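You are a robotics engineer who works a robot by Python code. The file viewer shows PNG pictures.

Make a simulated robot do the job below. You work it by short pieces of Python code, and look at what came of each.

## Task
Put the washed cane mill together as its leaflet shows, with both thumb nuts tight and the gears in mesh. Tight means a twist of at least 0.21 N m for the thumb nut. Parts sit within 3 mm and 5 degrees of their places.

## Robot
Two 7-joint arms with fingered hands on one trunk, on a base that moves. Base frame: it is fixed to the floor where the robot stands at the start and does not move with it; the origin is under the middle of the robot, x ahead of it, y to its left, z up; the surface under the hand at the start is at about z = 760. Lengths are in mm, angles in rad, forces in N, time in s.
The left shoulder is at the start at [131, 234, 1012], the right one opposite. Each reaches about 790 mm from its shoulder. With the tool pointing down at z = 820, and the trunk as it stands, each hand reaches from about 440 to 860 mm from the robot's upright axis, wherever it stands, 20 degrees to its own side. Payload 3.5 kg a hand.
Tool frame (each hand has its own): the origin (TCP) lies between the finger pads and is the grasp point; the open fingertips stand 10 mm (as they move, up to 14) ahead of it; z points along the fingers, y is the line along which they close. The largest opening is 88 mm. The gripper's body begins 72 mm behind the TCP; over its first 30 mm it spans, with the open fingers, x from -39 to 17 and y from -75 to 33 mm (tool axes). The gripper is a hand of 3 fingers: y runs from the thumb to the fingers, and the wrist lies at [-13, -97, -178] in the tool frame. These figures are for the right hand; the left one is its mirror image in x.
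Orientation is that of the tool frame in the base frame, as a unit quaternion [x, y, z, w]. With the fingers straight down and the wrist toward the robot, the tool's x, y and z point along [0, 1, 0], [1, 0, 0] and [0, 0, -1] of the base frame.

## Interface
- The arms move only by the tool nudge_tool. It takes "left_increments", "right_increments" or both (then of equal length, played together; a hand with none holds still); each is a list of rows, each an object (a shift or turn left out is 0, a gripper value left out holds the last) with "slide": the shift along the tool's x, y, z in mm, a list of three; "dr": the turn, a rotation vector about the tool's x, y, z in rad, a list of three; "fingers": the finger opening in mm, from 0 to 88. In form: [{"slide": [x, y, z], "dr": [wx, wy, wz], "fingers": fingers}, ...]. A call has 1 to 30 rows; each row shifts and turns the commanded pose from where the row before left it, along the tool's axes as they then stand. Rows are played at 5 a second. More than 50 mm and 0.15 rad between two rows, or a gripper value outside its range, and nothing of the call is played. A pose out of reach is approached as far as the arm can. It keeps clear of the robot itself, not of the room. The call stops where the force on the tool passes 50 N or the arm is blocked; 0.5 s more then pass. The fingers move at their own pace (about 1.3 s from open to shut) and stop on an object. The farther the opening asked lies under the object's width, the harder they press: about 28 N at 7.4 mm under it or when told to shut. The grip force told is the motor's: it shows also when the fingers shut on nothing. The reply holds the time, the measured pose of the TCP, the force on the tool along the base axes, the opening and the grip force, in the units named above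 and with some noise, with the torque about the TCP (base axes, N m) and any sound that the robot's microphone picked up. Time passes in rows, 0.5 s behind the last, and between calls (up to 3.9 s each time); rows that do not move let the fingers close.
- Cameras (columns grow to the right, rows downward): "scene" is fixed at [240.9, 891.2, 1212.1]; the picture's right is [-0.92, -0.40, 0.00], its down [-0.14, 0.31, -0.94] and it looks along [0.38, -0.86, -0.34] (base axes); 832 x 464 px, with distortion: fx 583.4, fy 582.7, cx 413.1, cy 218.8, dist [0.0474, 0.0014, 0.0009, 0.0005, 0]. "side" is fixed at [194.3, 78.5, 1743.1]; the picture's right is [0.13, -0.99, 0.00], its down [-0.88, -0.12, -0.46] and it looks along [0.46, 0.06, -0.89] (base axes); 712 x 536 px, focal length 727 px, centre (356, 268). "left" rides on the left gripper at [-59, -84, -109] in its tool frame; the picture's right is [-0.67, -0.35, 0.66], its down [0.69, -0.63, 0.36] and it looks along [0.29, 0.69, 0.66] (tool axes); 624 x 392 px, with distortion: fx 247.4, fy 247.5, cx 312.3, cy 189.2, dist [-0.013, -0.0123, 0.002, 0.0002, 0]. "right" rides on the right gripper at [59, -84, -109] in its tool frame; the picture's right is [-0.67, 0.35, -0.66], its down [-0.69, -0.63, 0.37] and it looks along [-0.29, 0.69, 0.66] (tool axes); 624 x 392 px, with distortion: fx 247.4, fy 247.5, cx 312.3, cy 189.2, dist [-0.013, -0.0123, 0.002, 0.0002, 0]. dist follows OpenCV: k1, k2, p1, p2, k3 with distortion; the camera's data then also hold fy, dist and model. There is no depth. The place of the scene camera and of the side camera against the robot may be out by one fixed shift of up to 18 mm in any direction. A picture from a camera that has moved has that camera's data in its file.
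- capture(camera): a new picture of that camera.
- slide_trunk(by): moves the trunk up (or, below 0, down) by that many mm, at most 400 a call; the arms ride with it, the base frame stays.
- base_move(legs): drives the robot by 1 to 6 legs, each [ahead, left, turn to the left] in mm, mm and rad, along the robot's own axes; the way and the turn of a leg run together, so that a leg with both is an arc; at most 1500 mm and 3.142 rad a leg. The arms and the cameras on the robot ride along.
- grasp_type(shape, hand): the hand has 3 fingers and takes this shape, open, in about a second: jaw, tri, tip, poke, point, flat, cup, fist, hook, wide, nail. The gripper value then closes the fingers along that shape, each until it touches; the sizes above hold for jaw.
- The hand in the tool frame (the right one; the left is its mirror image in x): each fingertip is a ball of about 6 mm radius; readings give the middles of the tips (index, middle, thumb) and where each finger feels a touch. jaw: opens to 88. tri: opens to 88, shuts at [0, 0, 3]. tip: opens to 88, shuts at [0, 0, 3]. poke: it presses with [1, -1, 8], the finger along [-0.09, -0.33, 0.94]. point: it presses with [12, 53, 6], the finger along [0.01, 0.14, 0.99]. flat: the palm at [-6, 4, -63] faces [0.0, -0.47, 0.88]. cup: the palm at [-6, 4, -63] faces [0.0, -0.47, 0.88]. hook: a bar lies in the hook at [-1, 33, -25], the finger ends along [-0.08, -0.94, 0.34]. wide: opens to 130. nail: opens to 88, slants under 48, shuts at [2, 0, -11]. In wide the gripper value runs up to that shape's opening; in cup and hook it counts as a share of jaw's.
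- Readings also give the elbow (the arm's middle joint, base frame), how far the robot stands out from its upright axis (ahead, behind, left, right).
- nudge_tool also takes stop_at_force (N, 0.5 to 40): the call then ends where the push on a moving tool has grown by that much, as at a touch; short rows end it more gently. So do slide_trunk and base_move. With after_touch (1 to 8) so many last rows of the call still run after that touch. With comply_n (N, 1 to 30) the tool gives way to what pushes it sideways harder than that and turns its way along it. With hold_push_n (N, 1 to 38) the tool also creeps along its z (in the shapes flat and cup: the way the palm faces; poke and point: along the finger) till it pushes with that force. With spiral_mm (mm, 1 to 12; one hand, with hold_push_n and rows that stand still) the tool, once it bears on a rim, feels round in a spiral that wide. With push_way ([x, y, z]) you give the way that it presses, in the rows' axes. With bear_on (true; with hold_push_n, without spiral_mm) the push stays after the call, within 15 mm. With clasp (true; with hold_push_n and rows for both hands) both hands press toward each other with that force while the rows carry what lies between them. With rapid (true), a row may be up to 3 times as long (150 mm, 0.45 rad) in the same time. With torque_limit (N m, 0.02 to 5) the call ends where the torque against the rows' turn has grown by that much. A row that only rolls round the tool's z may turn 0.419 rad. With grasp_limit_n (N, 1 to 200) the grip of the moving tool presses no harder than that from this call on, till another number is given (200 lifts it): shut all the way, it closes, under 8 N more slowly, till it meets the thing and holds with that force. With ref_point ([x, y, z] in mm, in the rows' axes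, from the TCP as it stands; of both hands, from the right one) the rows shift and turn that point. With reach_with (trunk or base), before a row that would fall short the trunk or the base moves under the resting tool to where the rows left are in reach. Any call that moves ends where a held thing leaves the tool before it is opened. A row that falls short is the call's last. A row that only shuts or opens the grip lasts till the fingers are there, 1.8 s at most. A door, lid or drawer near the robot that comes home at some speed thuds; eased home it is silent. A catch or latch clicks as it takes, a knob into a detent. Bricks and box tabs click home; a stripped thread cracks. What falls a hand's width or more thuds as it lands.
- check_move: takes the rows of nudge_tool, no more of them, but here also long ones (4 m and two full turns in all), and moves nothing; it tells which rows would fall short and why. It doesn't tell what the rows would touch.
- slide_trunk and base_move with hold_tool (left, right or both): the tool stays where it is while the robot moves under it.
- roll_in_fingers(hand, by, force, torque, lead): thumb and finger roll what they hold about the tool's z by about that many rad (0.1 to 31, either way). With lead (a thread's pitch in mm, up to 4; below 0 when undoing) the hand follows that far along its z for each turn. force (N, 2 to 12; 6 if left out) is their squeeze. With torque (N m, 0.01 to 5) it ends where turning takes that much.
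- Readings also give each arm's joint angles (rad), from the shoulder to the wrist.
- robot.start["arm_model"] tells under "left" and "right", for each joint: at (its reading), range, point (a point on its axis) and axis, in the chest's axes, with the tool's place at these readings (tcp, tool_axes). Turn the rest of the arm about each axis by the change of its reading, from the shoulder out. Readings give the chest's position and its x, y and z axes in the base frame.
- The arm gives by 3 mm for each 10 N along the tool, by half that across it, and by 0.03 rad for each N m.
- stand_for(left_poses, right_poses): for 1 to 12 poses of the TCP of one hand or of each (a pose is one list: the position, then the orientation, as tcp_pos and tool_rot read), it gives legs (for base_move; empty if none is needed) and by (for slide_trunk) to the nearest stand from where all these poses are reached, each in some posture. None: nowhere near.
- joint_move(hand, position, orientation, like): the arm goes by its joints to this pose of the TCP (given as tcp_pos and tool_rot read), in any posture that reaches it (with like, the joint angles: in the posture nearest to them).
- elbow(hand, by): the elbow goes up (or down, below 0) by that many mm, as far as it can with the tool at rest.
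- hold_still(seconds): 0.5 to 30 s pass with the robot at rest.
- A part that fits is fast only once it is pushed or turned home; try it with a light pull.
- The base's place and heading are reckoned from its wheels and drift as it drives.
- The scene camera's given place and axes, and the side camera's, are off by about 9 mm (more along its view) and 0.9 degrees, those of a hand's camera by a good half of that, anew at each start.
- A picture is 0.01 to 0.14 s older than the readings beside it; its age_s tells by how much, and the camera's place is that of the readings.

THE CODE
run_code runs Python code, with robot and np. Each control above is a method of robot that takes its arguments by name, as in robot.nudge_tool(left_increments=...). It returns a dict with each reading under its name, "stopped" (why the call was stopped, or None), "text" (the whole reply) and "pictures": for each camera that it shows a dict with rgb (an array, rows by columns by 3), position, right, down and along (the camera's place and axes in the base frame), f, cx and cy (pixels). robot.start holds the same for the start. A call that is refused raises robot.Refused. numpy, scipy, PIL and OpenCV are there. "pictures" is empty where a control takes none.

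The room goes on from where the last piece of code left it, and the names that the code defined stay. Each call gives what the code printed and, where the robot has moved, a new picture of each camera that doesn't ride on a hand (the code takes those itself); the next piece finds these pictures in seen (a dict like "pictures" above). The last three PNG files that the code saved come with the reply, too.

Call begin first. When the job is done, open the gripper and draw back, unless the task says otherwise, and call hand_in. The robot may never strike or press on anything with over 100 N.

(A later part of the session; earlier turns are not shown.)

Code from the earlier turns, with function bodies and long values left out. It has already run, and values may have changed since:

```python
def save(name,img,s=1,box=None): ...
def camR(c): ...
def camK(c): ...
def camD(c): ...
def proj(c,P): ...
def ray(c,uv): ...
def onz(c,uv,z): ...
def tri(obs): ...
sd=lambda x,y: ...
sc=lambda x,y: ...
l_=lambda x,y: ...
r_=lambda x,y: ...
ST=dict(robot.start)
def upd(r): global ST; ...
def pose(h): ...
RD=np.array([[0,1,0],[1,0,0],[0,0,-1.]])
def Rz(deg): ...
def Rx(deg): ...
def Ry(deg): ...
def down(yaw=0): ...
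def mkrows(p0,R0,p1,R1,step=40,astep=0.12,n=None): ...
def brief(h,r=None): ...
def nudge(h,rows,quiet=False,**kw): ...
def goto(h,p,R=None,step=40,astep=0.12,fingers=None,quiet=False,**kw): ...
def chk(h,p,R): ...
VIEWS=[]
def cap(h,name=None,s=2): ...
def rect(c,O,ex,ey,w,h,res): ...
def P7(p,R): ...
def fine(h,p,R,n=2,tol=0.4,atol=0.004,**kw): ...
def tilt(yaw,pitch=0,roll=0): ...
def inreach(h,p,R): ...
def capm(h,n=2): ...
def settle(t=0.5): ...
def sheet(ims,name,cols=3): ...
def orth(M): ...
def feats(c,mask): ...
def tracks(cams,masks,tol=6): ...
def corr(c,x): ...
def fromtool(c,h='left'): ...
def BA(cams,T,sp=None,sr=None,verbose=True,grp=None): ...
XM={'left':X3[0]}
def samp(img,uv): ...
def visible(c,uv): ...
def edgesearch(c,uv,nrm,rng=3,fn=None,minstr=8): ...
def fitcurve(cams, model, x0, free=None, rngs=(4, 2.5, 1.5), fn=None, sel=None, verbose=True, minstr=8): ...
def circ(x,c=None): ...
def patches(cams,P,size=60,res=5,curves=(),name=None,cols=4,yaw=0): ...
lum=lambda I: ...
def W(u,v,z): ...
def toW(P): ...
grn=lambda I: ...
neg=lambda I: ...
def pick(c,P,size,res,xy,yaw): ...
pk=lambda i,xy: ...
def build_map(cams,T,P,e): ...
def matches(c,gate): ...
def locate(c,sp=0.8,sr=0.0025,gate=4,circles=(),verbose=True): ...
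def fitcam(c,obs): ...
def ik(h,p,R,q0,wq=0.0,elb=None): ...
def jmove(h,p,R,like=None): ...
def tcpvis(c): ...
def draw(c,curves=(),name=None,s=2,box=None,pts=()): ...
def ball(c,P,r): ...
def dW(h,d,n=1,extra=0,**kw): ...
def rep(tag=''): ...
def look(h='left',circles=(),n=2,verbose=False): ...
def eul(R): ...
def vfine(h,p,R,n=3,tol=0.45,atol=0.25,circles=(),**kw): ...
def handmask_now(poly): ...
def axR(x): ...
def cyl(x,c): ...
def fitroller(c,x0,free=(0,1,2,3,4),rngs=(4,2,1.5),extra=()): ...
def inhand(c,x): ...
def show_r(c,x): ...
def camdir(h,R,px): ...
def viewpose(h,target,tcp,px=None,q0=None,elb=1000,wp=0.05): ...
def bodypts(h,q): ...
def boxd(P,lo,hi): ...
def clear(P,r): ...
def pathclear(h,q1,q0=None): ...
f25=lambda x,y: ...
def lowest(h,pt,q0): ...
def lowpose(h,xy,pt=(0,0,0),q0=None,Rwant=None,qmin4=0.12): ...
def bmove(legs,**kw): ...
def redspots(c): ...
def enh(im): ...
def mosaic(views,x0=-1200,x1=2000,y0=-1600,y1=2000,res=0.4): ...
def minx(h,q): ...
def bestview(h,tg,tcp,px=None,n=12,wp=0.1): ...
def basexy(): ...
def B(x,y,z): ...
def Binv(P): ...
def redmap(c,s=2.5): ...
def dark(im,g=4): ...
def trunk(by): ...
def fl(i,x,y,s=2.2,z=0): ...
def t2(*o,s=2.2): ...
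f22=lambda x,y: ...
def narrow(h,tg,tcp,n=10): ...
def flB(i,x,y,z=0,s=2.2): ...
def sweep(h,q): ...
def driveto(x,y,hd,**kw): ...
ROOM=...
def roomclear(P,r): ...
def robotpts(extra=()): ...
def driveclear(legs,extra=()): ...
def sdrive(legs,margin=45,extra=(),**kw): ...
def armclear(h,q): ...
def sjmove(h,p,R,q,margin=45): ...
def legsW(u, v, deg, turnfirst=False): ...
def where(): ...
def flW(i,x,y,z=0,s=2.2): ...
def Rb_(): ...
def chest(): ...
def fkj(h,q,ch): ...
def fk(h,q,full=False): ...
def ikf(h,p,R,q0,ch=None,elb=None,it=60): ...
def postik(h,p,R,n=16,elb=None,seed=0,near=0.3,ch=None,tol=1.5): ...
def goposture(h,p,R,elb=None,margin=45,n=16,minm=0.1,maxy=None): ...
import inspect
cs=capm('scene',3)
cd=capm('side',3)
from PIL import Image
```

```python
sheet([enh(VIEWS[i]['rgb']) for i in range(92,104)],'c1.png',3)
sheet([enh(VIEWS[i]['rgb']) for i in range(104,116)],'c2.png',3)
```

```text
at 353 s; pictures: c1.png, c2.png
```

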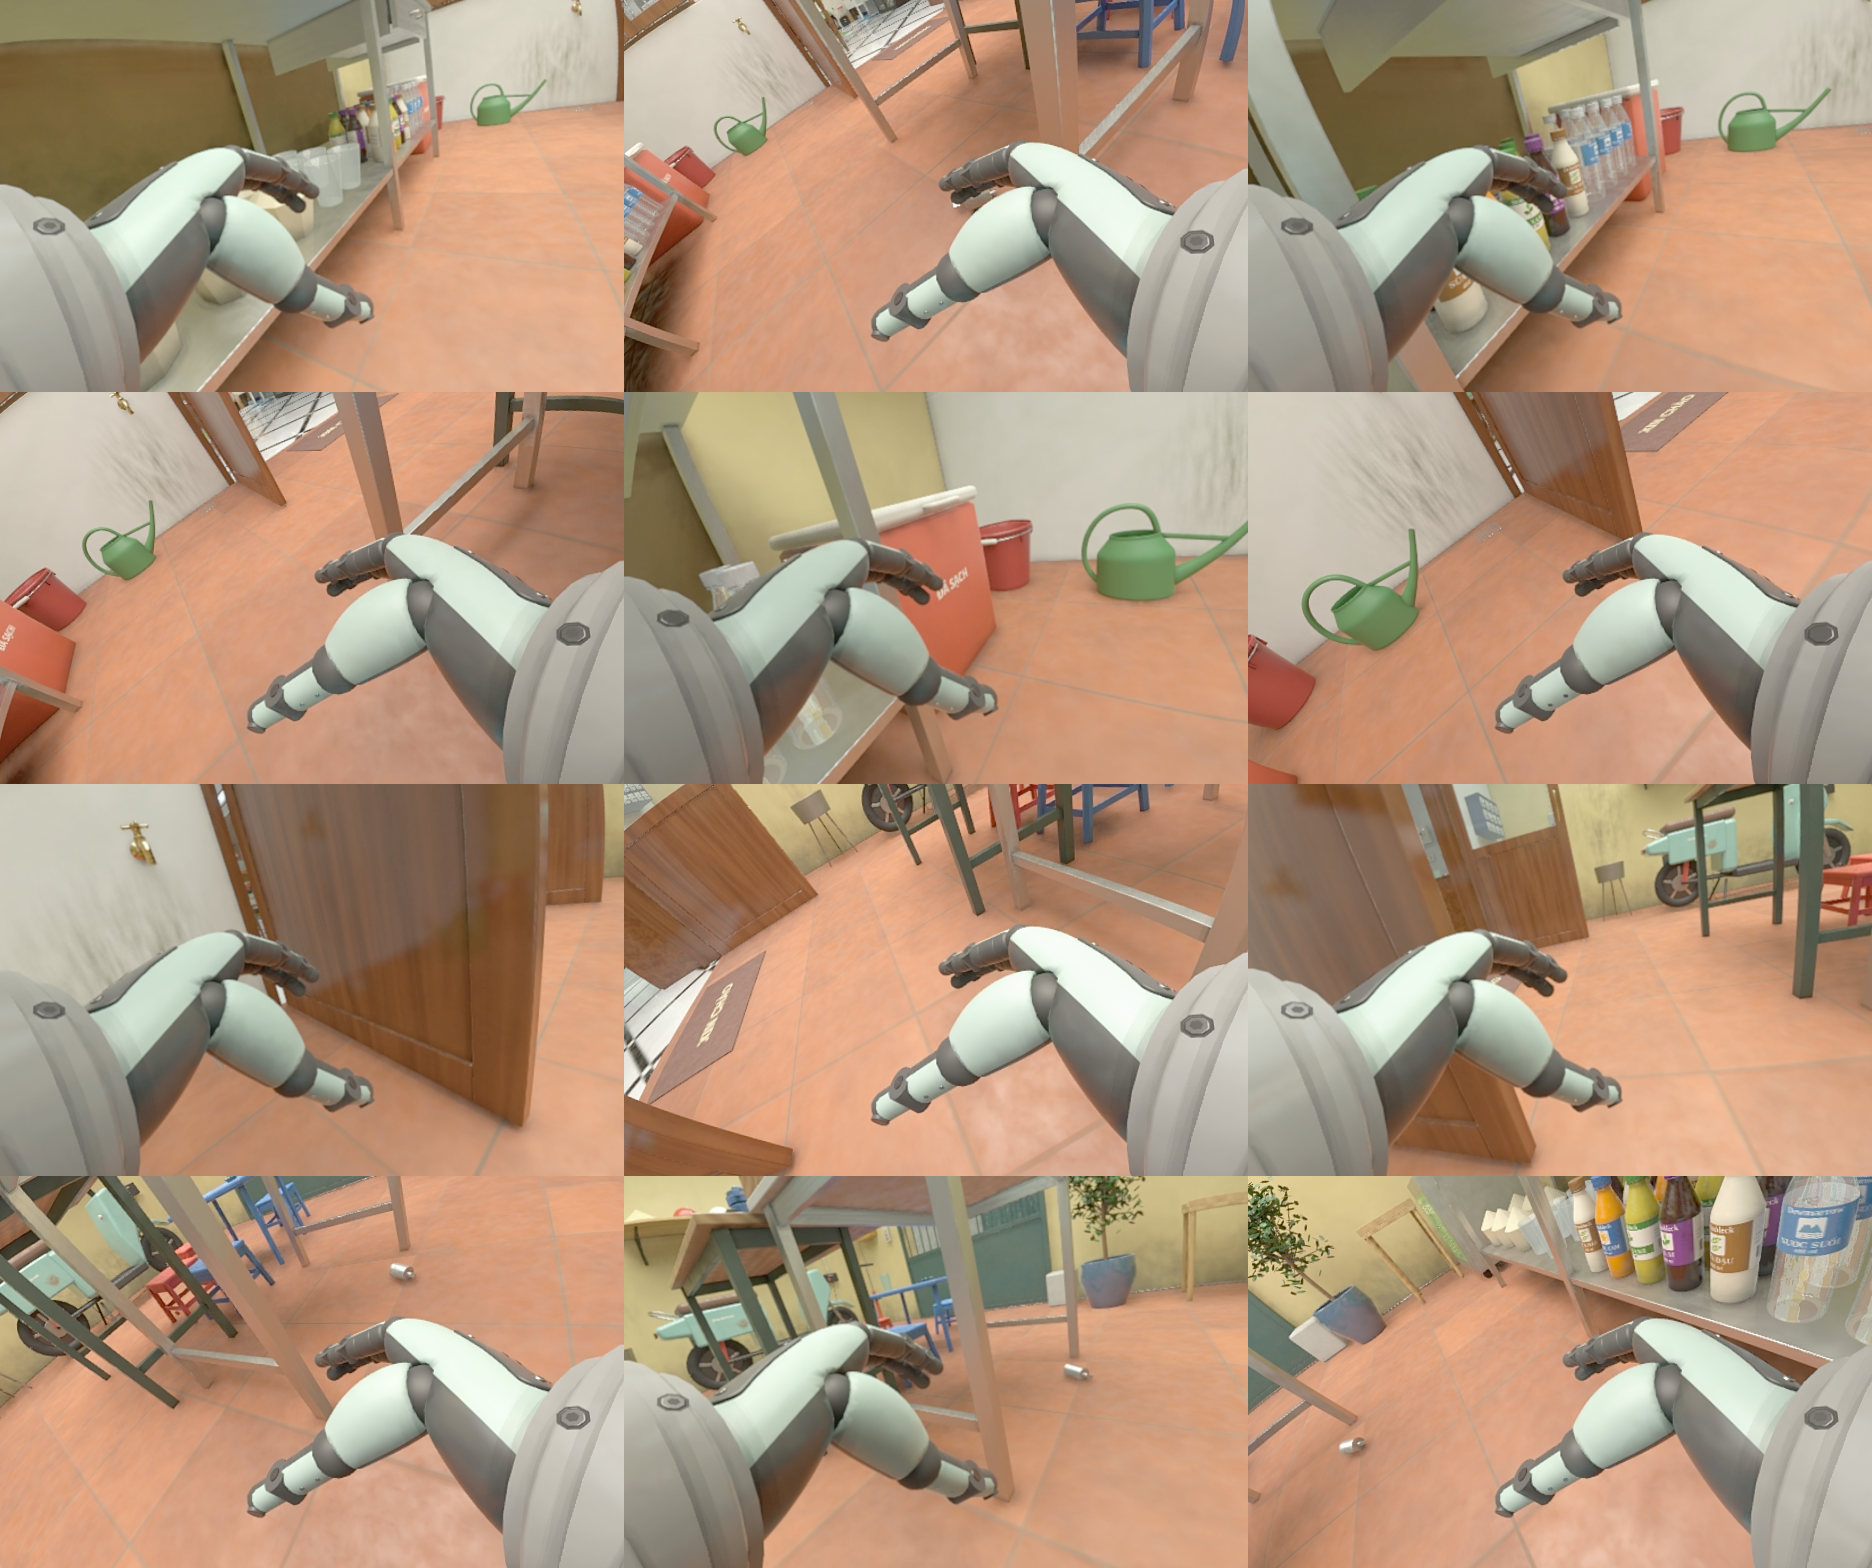

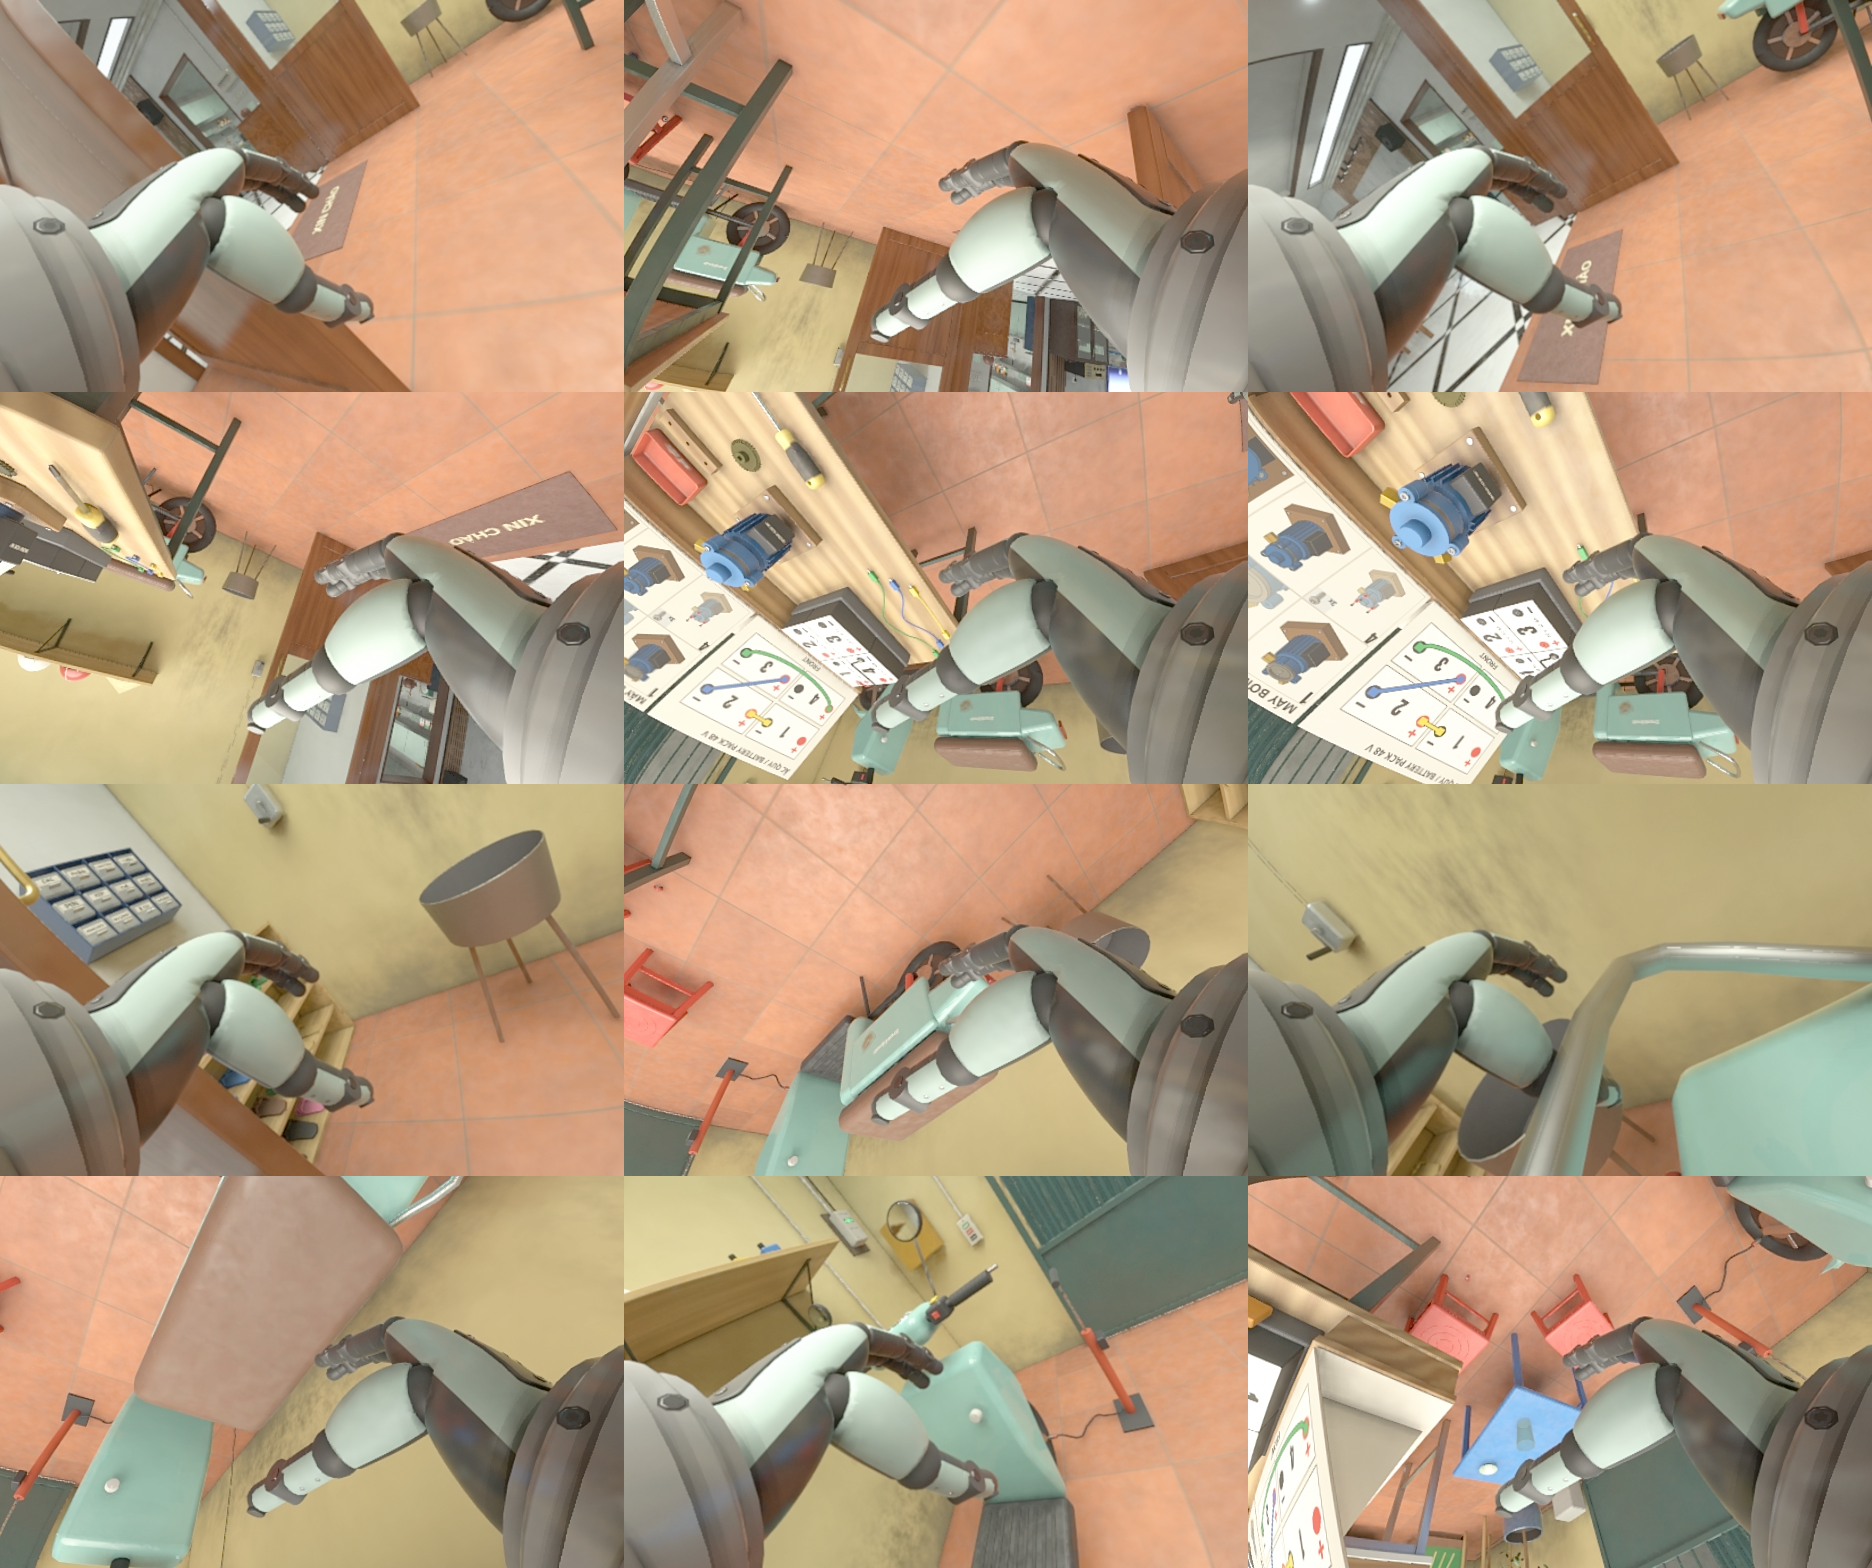

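```python
pR,RR=pose('right'); pL,RL=pose('left')
tR=B(420,-170,1060); tL=B(410,160,1040)
print(inreach('right',tR,RR),inreach('left',tL,RL))
goto('right',tR,RR); goto('left',tL,RL)
print(ST['stands out'])
sdrive([[-520,0,0]]); where()
a=capm('right',1); b=capm('left',1); sheet([enh(a['rgb']),enh(b['rgb'])],'c1.png',2)
```

```text
True True
right t=353.8 p [2159.2  563.9 1061.5] yaw/pitch/roll [-59.98 -10.1    0.02] F [ 0.2  0.1 -0.5] T [ 0.02 -0.01 -0.04] w 73.9 gf 0.1  
left t=354.7 p [2482.8  630.9 1037.7] yaw/pitch/roll [-50.3  -25.71  -8.8 ] F [ 0.  -0.6 -0.2] T [ 0.03 -0.01  0.02] w 69.4 gf 0.1  
[476.0, 261.0, 302.0, 365.0]
clearance (54, 'benchstuff', 0, array([  93., -307., 1041.]))
base [2161.2, 1516.8, -1.396] stop None [475.0, 261.0, 303.0, 364.0]
base uv [1653. 1135.] hd -90.3
at 358 s; pictures: scene, side, c1.png
```

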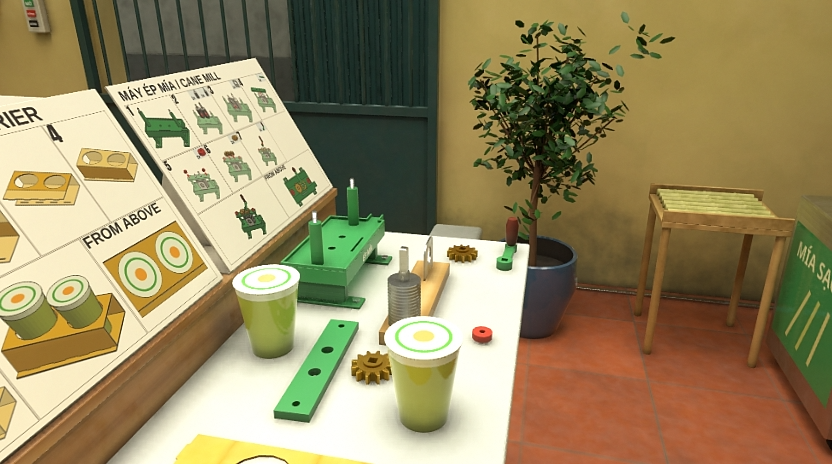

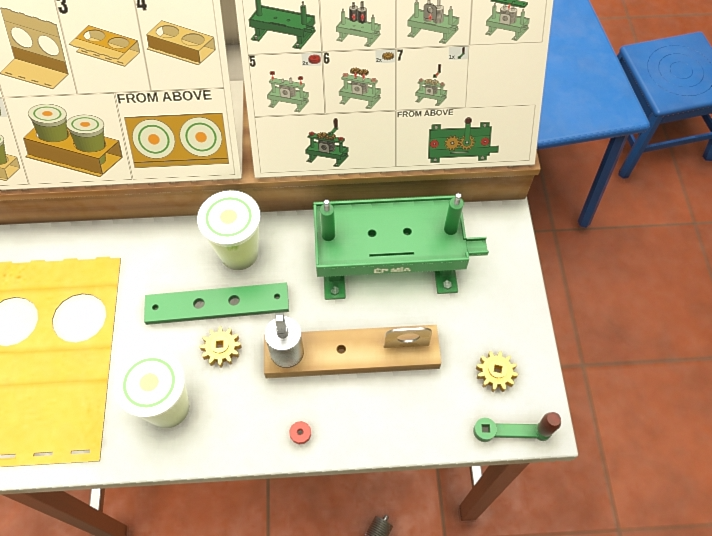

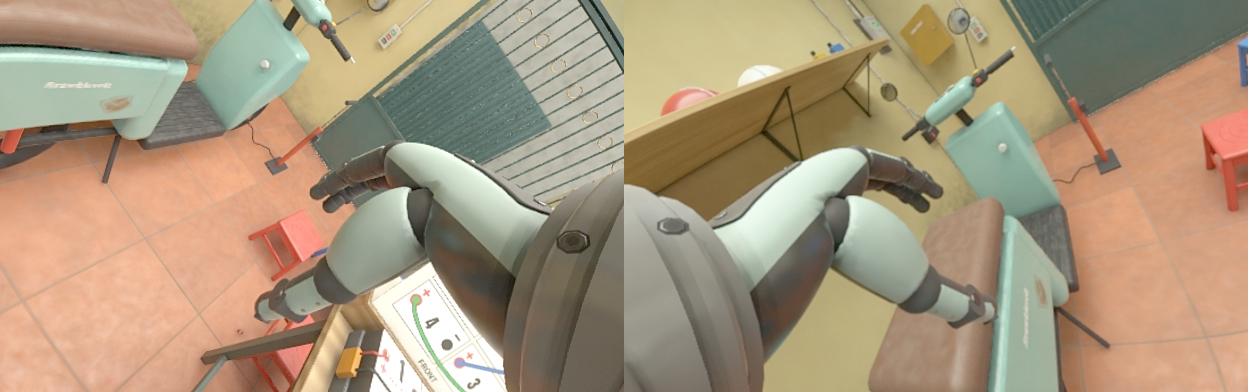

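```python
ROOM['benchstuff']=((300,170,700),(1235,480,1130)); ROOM['benchitems']=((300,480,700),(1235,660,960))
sdrive([[0,-550,0]],margin=30); where()
a=capm('right',1); b=capm('left',1)
sdrive([[0,-480,0]],margin=30); where()
a2=capm('right',1); b2=capm('left',1); sheet([enh(x['rgb']) for x in(a,b,a2,b2)],'c1.png',2)
```

```text
clearance (100, 'benchitems', 0, array([ 463., -152., 1074.]))
base [1600.7, 1419.0, -1.382] stop None [476.0, 260.0, 306.0, 362.0]
base uv [1084. 1139.] hd -89.5
clearance (65, 'leaflets', 0, array([ 346., -207., 1187.]))
base [1136.9, 1325.2, -1.386] stop None [476.0, 260.0, 306.0, 362.0]
base uv [ 611. 1130.] hd -89.8
at 365 s; pictures: scene, side, c1.png
```

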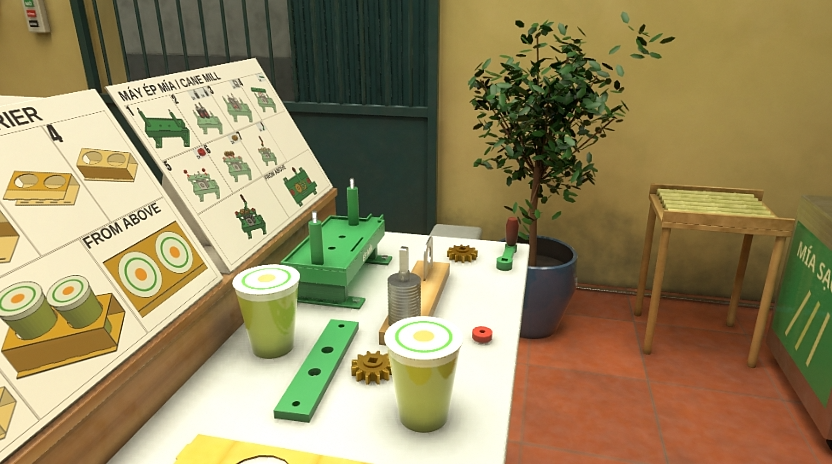

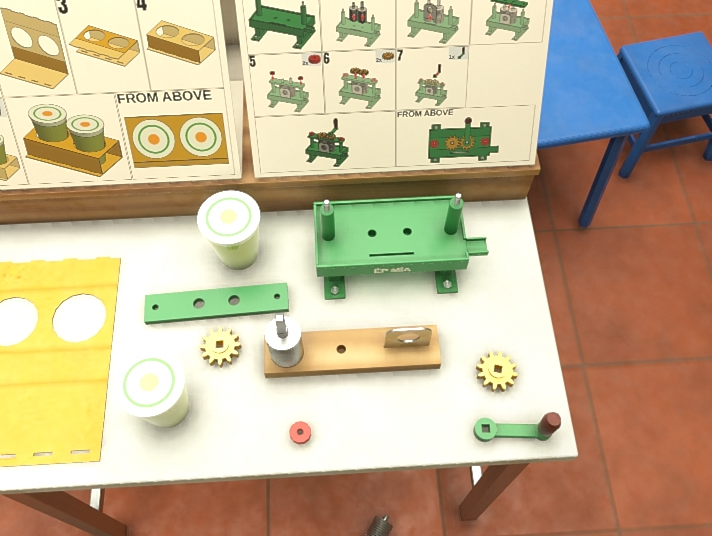

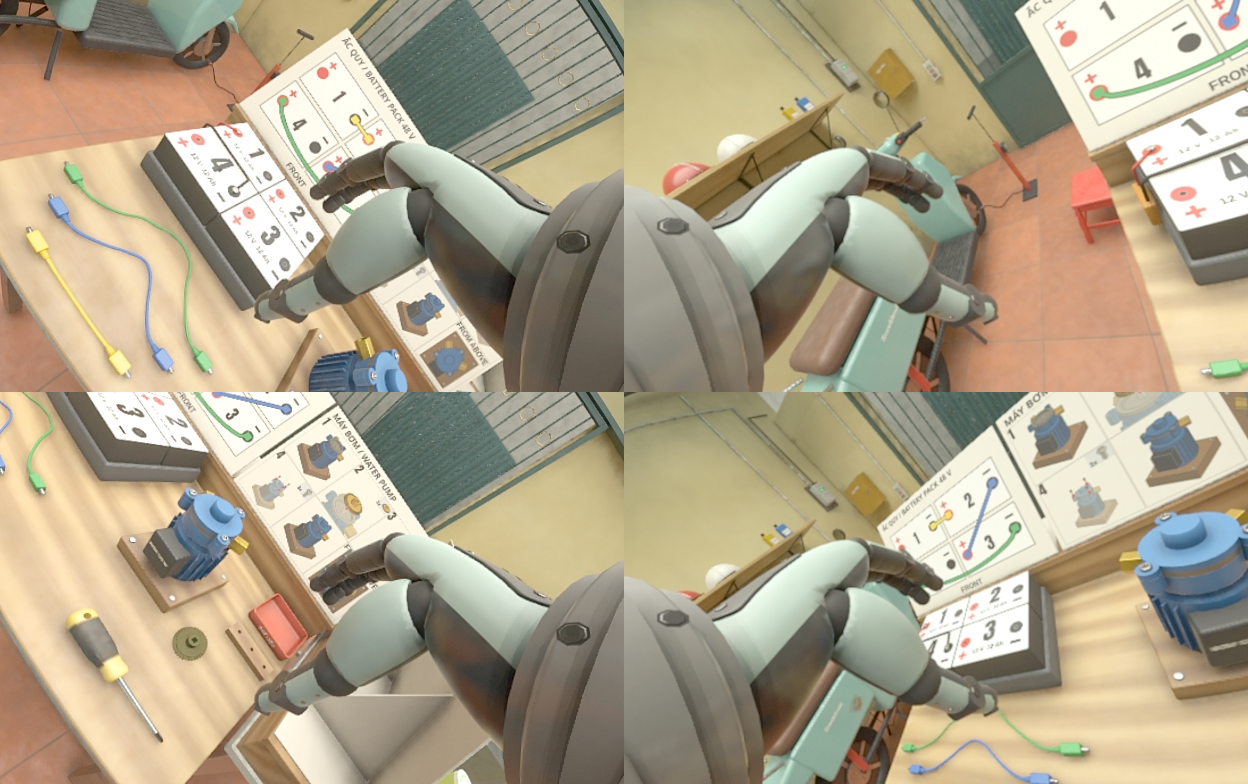

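```python
v1=capm('right',3)
pR,RR=pose('right'); t=B(400,-80,1000)
if inreach('right',t,RR): goto('right',t,RR)
v2=capm('right',3)
save('c1.png',v1['rgb'],2); save('c2.png',v2['rgb'],2)
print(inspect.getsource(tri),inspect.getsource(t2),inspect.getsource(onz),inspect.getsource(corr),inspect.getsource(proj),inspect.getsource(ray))
```

```text
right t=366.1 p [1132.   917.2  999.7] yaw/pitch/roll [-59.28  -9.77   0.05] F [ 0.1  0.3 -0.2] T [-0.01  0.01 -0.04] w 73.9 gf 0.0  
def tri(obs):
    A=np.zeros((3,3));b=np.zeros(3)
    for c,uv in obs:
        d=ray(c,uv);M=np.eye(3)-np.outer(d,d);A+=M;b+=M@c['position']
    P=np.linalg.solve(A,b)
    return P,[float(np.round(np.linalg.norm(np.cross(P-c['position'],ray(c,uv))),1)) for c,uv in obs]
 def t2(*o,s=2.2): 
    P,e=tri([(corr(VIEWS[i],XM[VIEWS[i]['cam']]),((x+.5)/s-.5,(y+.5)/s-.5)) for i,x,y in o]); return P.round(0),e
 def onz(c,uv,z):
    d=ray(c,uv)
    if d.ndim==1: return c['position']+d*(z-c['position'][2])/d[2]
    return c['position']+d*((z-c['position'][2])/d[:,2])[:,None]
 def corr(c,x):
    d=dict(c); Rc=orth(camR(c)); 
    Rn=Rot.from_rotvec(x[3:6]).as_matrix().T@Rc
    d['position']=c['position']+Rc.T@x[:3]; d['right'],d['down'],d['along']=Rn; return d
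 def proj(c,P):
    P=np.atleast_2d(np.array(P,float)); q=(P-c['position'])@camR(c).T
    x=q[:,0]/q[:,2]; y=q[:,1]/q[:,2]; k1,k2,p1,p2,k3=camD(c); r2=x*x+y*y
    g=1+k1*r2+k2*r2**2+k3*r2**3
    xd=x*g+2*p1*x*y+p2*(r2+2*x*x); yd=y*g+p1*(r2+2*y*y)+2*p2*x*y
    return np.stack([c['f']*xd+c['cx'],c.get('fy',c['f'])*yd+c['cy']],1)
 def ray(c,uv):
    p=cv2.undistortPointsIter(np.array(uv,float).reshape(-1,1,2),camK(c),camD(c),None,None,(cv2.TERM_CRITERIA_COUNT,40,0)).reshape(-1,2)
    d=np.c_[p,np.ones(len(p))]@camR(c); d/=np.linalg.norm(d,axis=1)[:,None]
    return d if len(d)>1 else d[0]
at 366 s; pictures: scene, side, c1.png, c2.png
```

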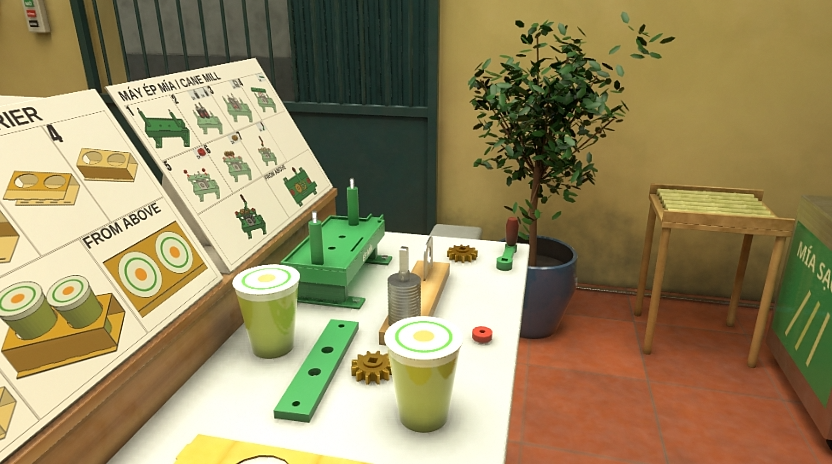

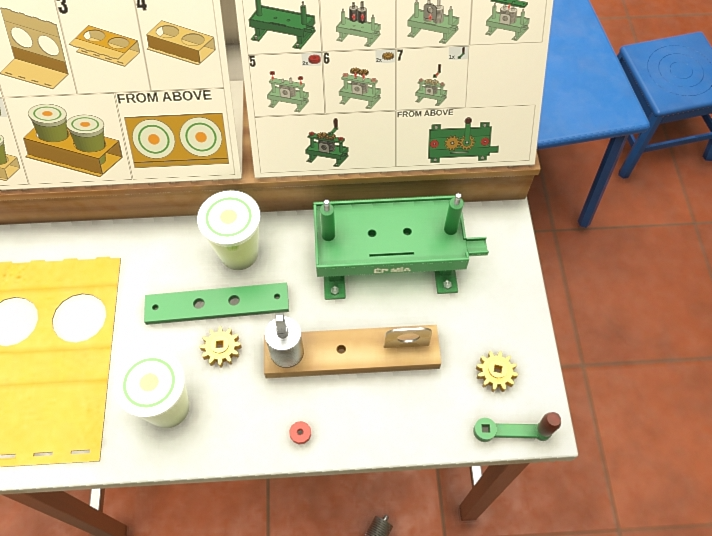

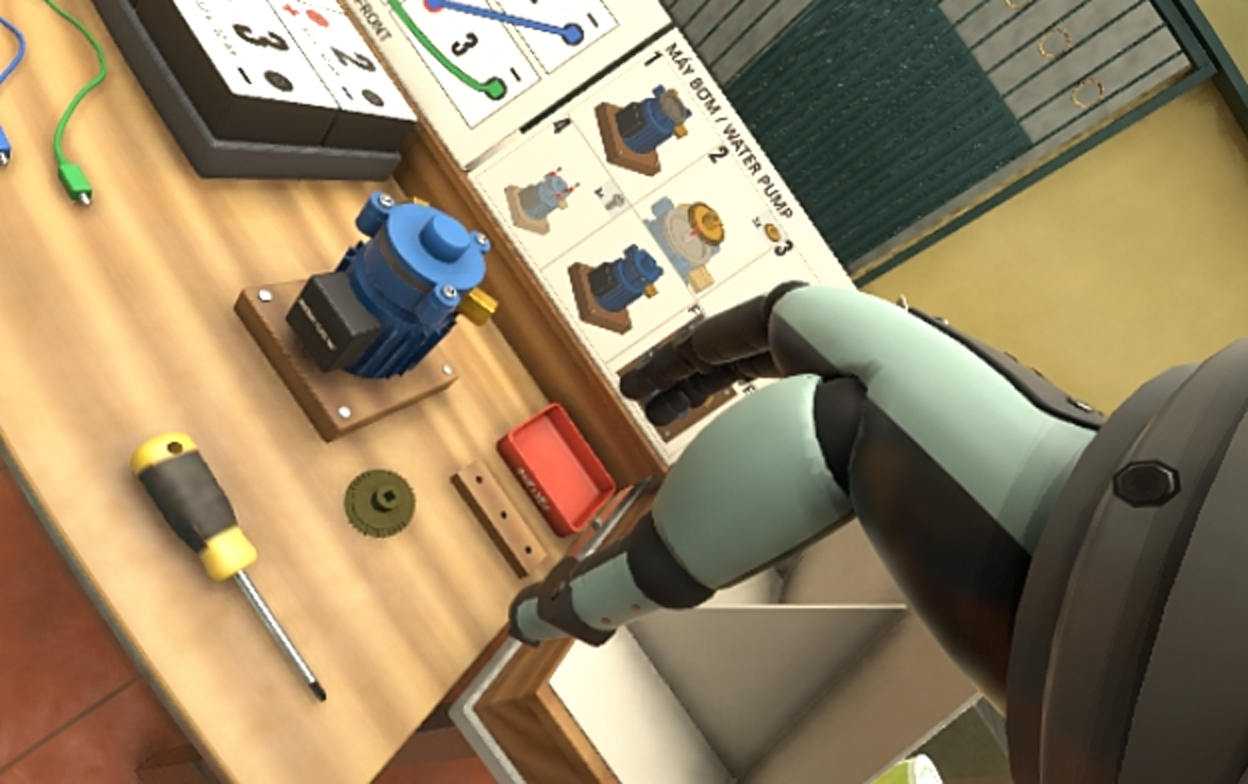

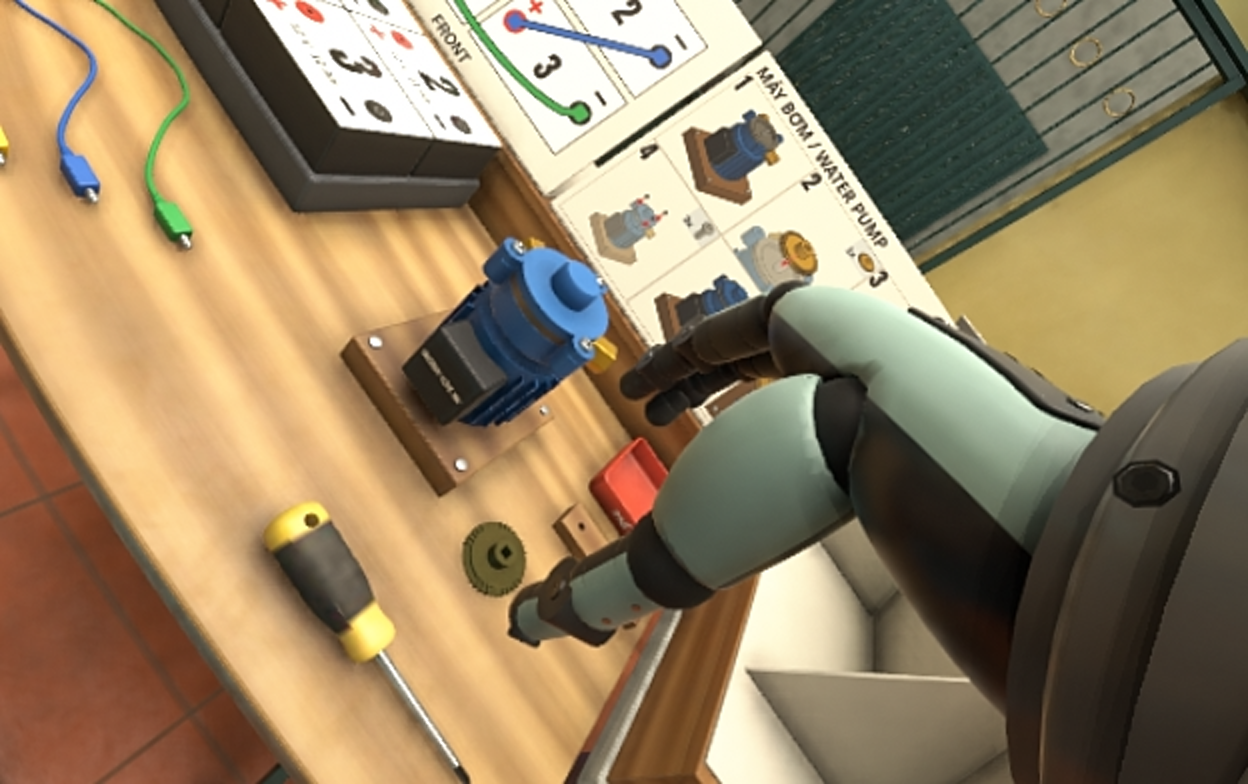

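```python
i1,i2=v1['id'],v2['id']
pts={'hole':((175,447),(312,520)),'collar':((237,572),(378,653)),'blackstart':((312,684),(457,768)),'screw':((344,412),(460,465)),'screw2':((265,295),(375,342)),'corner':((329,441),(440,495)),'plug':((86,199),(187,243)),'imp':((388,497),(504,552)),'blockhole':((479,479),(581,525)),'traycorner':((554,405),(640,438)),'pumptop':((455,235),(581,280))}
SDP={}
for k,(a,b) in pts.items():
    P,e=t2((i1,*a),(i2,*b),s=2); SDP[k]=P; print(k,Binv(P).round(0),toW(P).round(0),e)
c1_=corr(v1,XM['right'])
def px(p,s=2): return ((p[0]+.5)/s-.5,(p[1]+.5)/s-.5)
zb=SDP['corner'][2]
for k,p,dz in[('tip',(324,700),3),('butt',(158,438),17),('w1',(140,480),17),('w2',(198,450),17),('w3',(205,545),17),('w4',(238,525),17),('edge1',(0,432),0),('edge2',(220,770),0),('end',(450,700),0),('tr1',(498,443),25),('tr2',(566,537),25),('tr3',(616,487),25)]:
    P=onz(c1_,px(p),zb+dz); SDP[k]=P; print(k,Binv(P).round(0),toW(P).round(0))
```

```text
hole [427. -21. 767.] [592. 703. 767.] [0.3, 0.3]
collar [ 424. -110.  752.] [503. 705. 752.] [0.5, 0.5]
blackstart [ 429. -199.  743.] [414. 700. 743.] [0.1, 0.1]
screw [540. -38. 764.] [576. 591. 764.] [0.1, 0.1]
screw2 [536.  82. 763.] [695. 594. 763.] [0.2, 0.2]
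corner [534. -48. 731.] [565. 596. 731.] [0.6, 0.6]
plug [466. 203. 738.] [816. 665. 738.] [0.6, 0.6]
imp [ 542. -116.  747.] [498. 587. 747.] [0.2, 0.2]
blockhole [ 630. -145.  748.] [468. 499. 748.] [0.1, 0.1]
traycorner [ 771. -119.  765.] [496. 359. 765.] [1.4, 1.4]
pumptop [611.  28. 908.] [642. 519. 908.] [0.1, 0.1]
tip [ 433. -214.  734.] [399. 697. 734.]
butt [428.  -5. 748.] [608. 702. 748.]
w1 [408. -28. 748.] [585. 722. 748.]
w2 [444. -22. 748.] [591. 686. 748.]
w3 [419. -84. 748.] [529. 711. 748.]
w4 [441. -82. 748.] [531. 689. 748.]
edge1 [363.  36. 731.] [649. 767. 731.]
edge2 [ 371. -206.  731.] [407. 759. 731.]
end [ 503. -281.  731.] [333. 627. 731.]
tr1 [ 669. -124.  756.] [490. 461. 756.]
tr2 [ 677. -248.  756.] [366. 452. 756.]
tr3 [ 793. -248.  756.] [366. 337. 756.]
at 366 s; pictures: none, as the robot has not moved
```

```python
ROOM['bench']=((300,300,660),(1250,780,740)); ROOM['benchitems']=((480,380,700),(1235,600,915))
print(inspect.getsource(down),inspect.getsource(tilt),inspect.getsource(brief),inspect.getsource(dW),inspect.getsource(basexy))
Rb=basexy()[1]; Rg=Rb@RD
print(RD)
t=B(426,-52,830)
print(inreach('right',t,Rg),inreach('right',B(426,-52,752),Rg))
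if inreach('right',t,Rg): goto('right',t,Rg,fingers=64)
print(ST['right_joint angles'],Binv(ST['right_elbow']))
v3=capm('right',3)
draw(corr(v3,XM['right']),[np.linspace(SDP['butt'],SDP['tip'],40)],'c1.png')
```

```text
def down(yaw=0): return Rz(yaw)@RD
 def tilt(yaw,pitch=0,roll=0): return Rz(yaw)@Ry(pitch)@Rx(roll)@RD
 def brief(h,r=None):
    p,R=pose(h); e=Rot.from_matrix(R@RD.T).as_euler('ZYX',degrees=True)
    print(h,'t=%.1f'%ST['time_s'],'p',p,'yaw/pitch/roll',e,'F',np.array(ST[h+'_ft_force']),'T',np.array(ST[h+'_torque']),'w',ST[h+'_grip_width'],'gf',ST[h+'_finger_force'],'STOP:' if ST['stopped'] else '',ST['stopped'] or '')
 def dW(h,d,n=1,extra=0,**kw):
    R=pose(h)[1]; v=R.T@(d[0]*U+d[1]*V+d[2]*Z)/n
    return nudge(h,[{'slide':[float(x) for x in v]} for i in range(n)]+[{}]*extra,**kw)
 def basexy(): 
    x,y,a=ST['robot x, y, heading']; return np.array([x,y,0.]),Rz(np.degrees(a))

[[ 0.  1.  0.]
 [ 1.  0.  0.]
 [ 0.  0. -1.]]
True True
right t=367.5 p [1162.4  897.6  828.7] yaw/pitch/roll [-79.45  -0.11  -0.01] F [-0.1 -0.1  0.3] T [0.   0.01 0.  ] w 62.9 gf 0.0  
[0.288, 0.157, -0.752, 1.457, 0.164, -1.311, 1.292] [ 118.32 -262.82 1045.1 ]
at 367 s; pictures: scene, side, c1.png
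```

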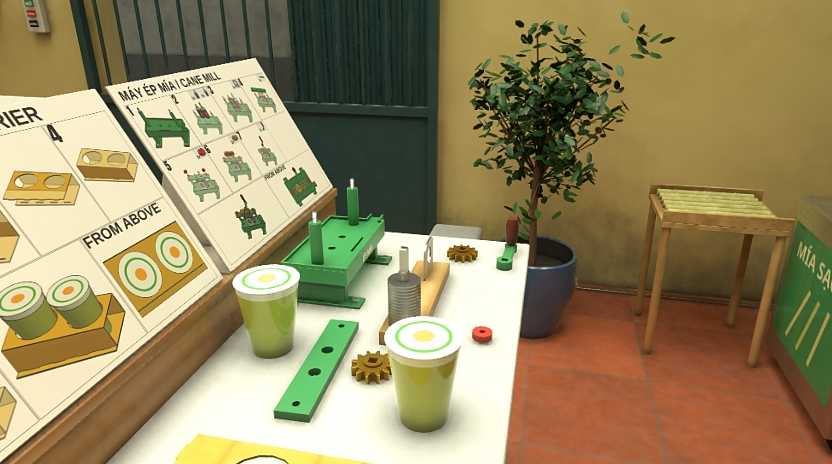

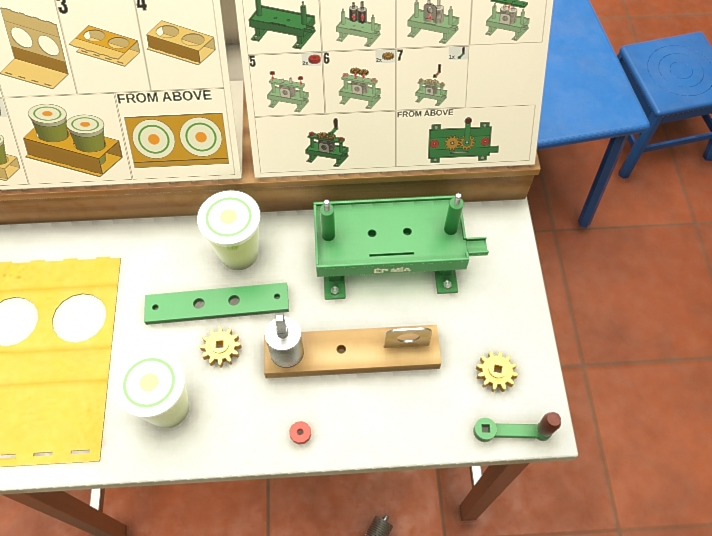

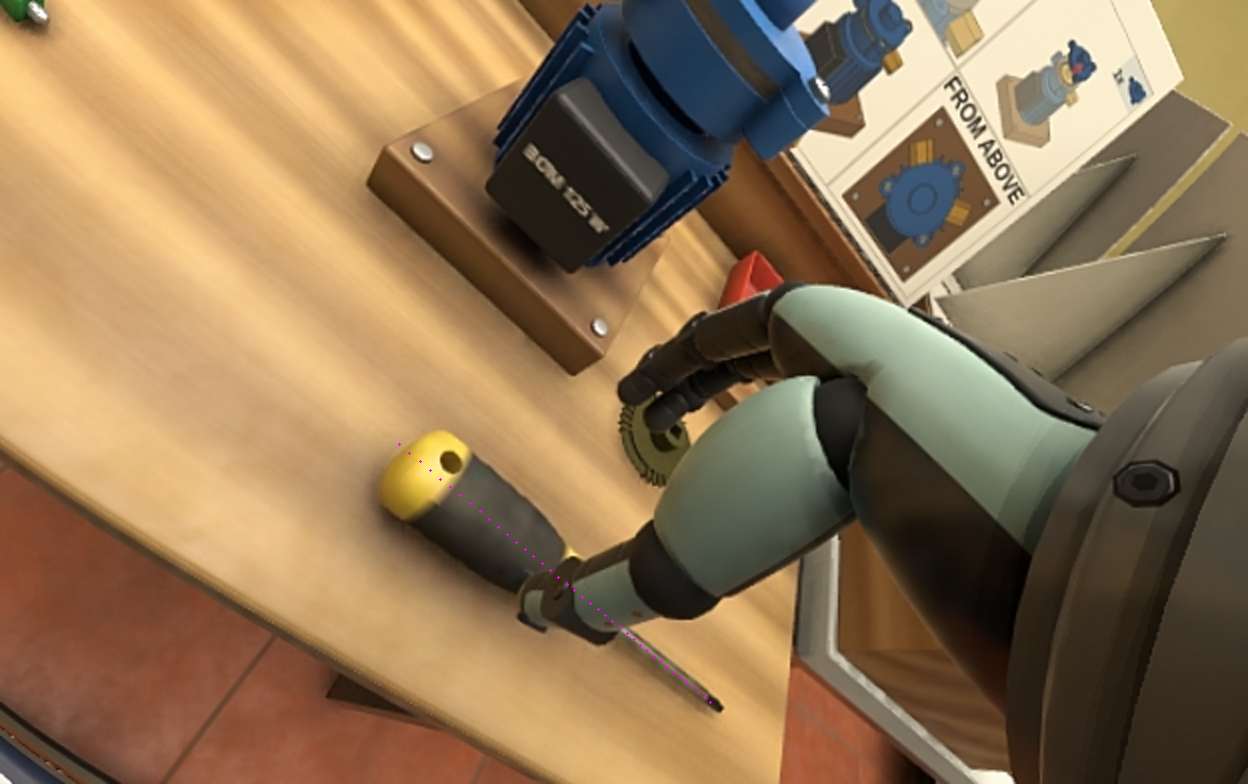

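```python
i3=v3['id']
for k,o in {'hole':[(175,447),(312,520),(451,461)],'black':[(312,684),(457,768),(702,694)],'corner':[(329,441),(440,495),(574,376)]}.items():
    P,e=t2((i1,*o[0]),(i2,*o[1]),(i3,*o[2]),s=2); print(k,Binv(P),e); SDP[k]=P
P,e=t2((i1,324,700),(i3,722,711),s=2); print('tip',Binv(P),e); SDP['tip']=P
goto('right',B(424,-55,785),Rg)
r=goto('right',B(424,-55,750),Rg,step=5,stop_at_force=3)
print(ST['right_fingertips'])
v4=capm('right',2); save('c1.png',v4['rgb'],2)
```

```text
hole [426.55 -21.85 768.  ] [0.6, 0.2, 0.4]
black [ 429.96 -199.5   741.  ] [0.2, 0.3, 0.2]
corner [528.11 -49.99 739.  ] [1.4, 1.2, 1.4]
tip [ 428.56 -212.46  745.  ] [0.7, 0.7]
right t=368.3 p [1161.2  900.2  784.8] yaw/pitch/roll [-79.33  -0.23  -0.02] F [ 0.3  1.  -0.5] T [-0.02  0.01  0.  ] w 63.1 gf 0.0  
right t=370.0 p [1160.1  896.5  753.2] yaw/pitch/roll [-79.33   0.48  -0.19] F [ 0.9  0.1 -0.7] T [0.02 0.01 0.  ] w 63.1 gf 0.0  
[[4.9, 36.7, 2.7], [-8.9, 38.1, 2.8], [-0.7, -38.2, 3.3]]
at 370 s; pictures: scene, side, c1.png
```

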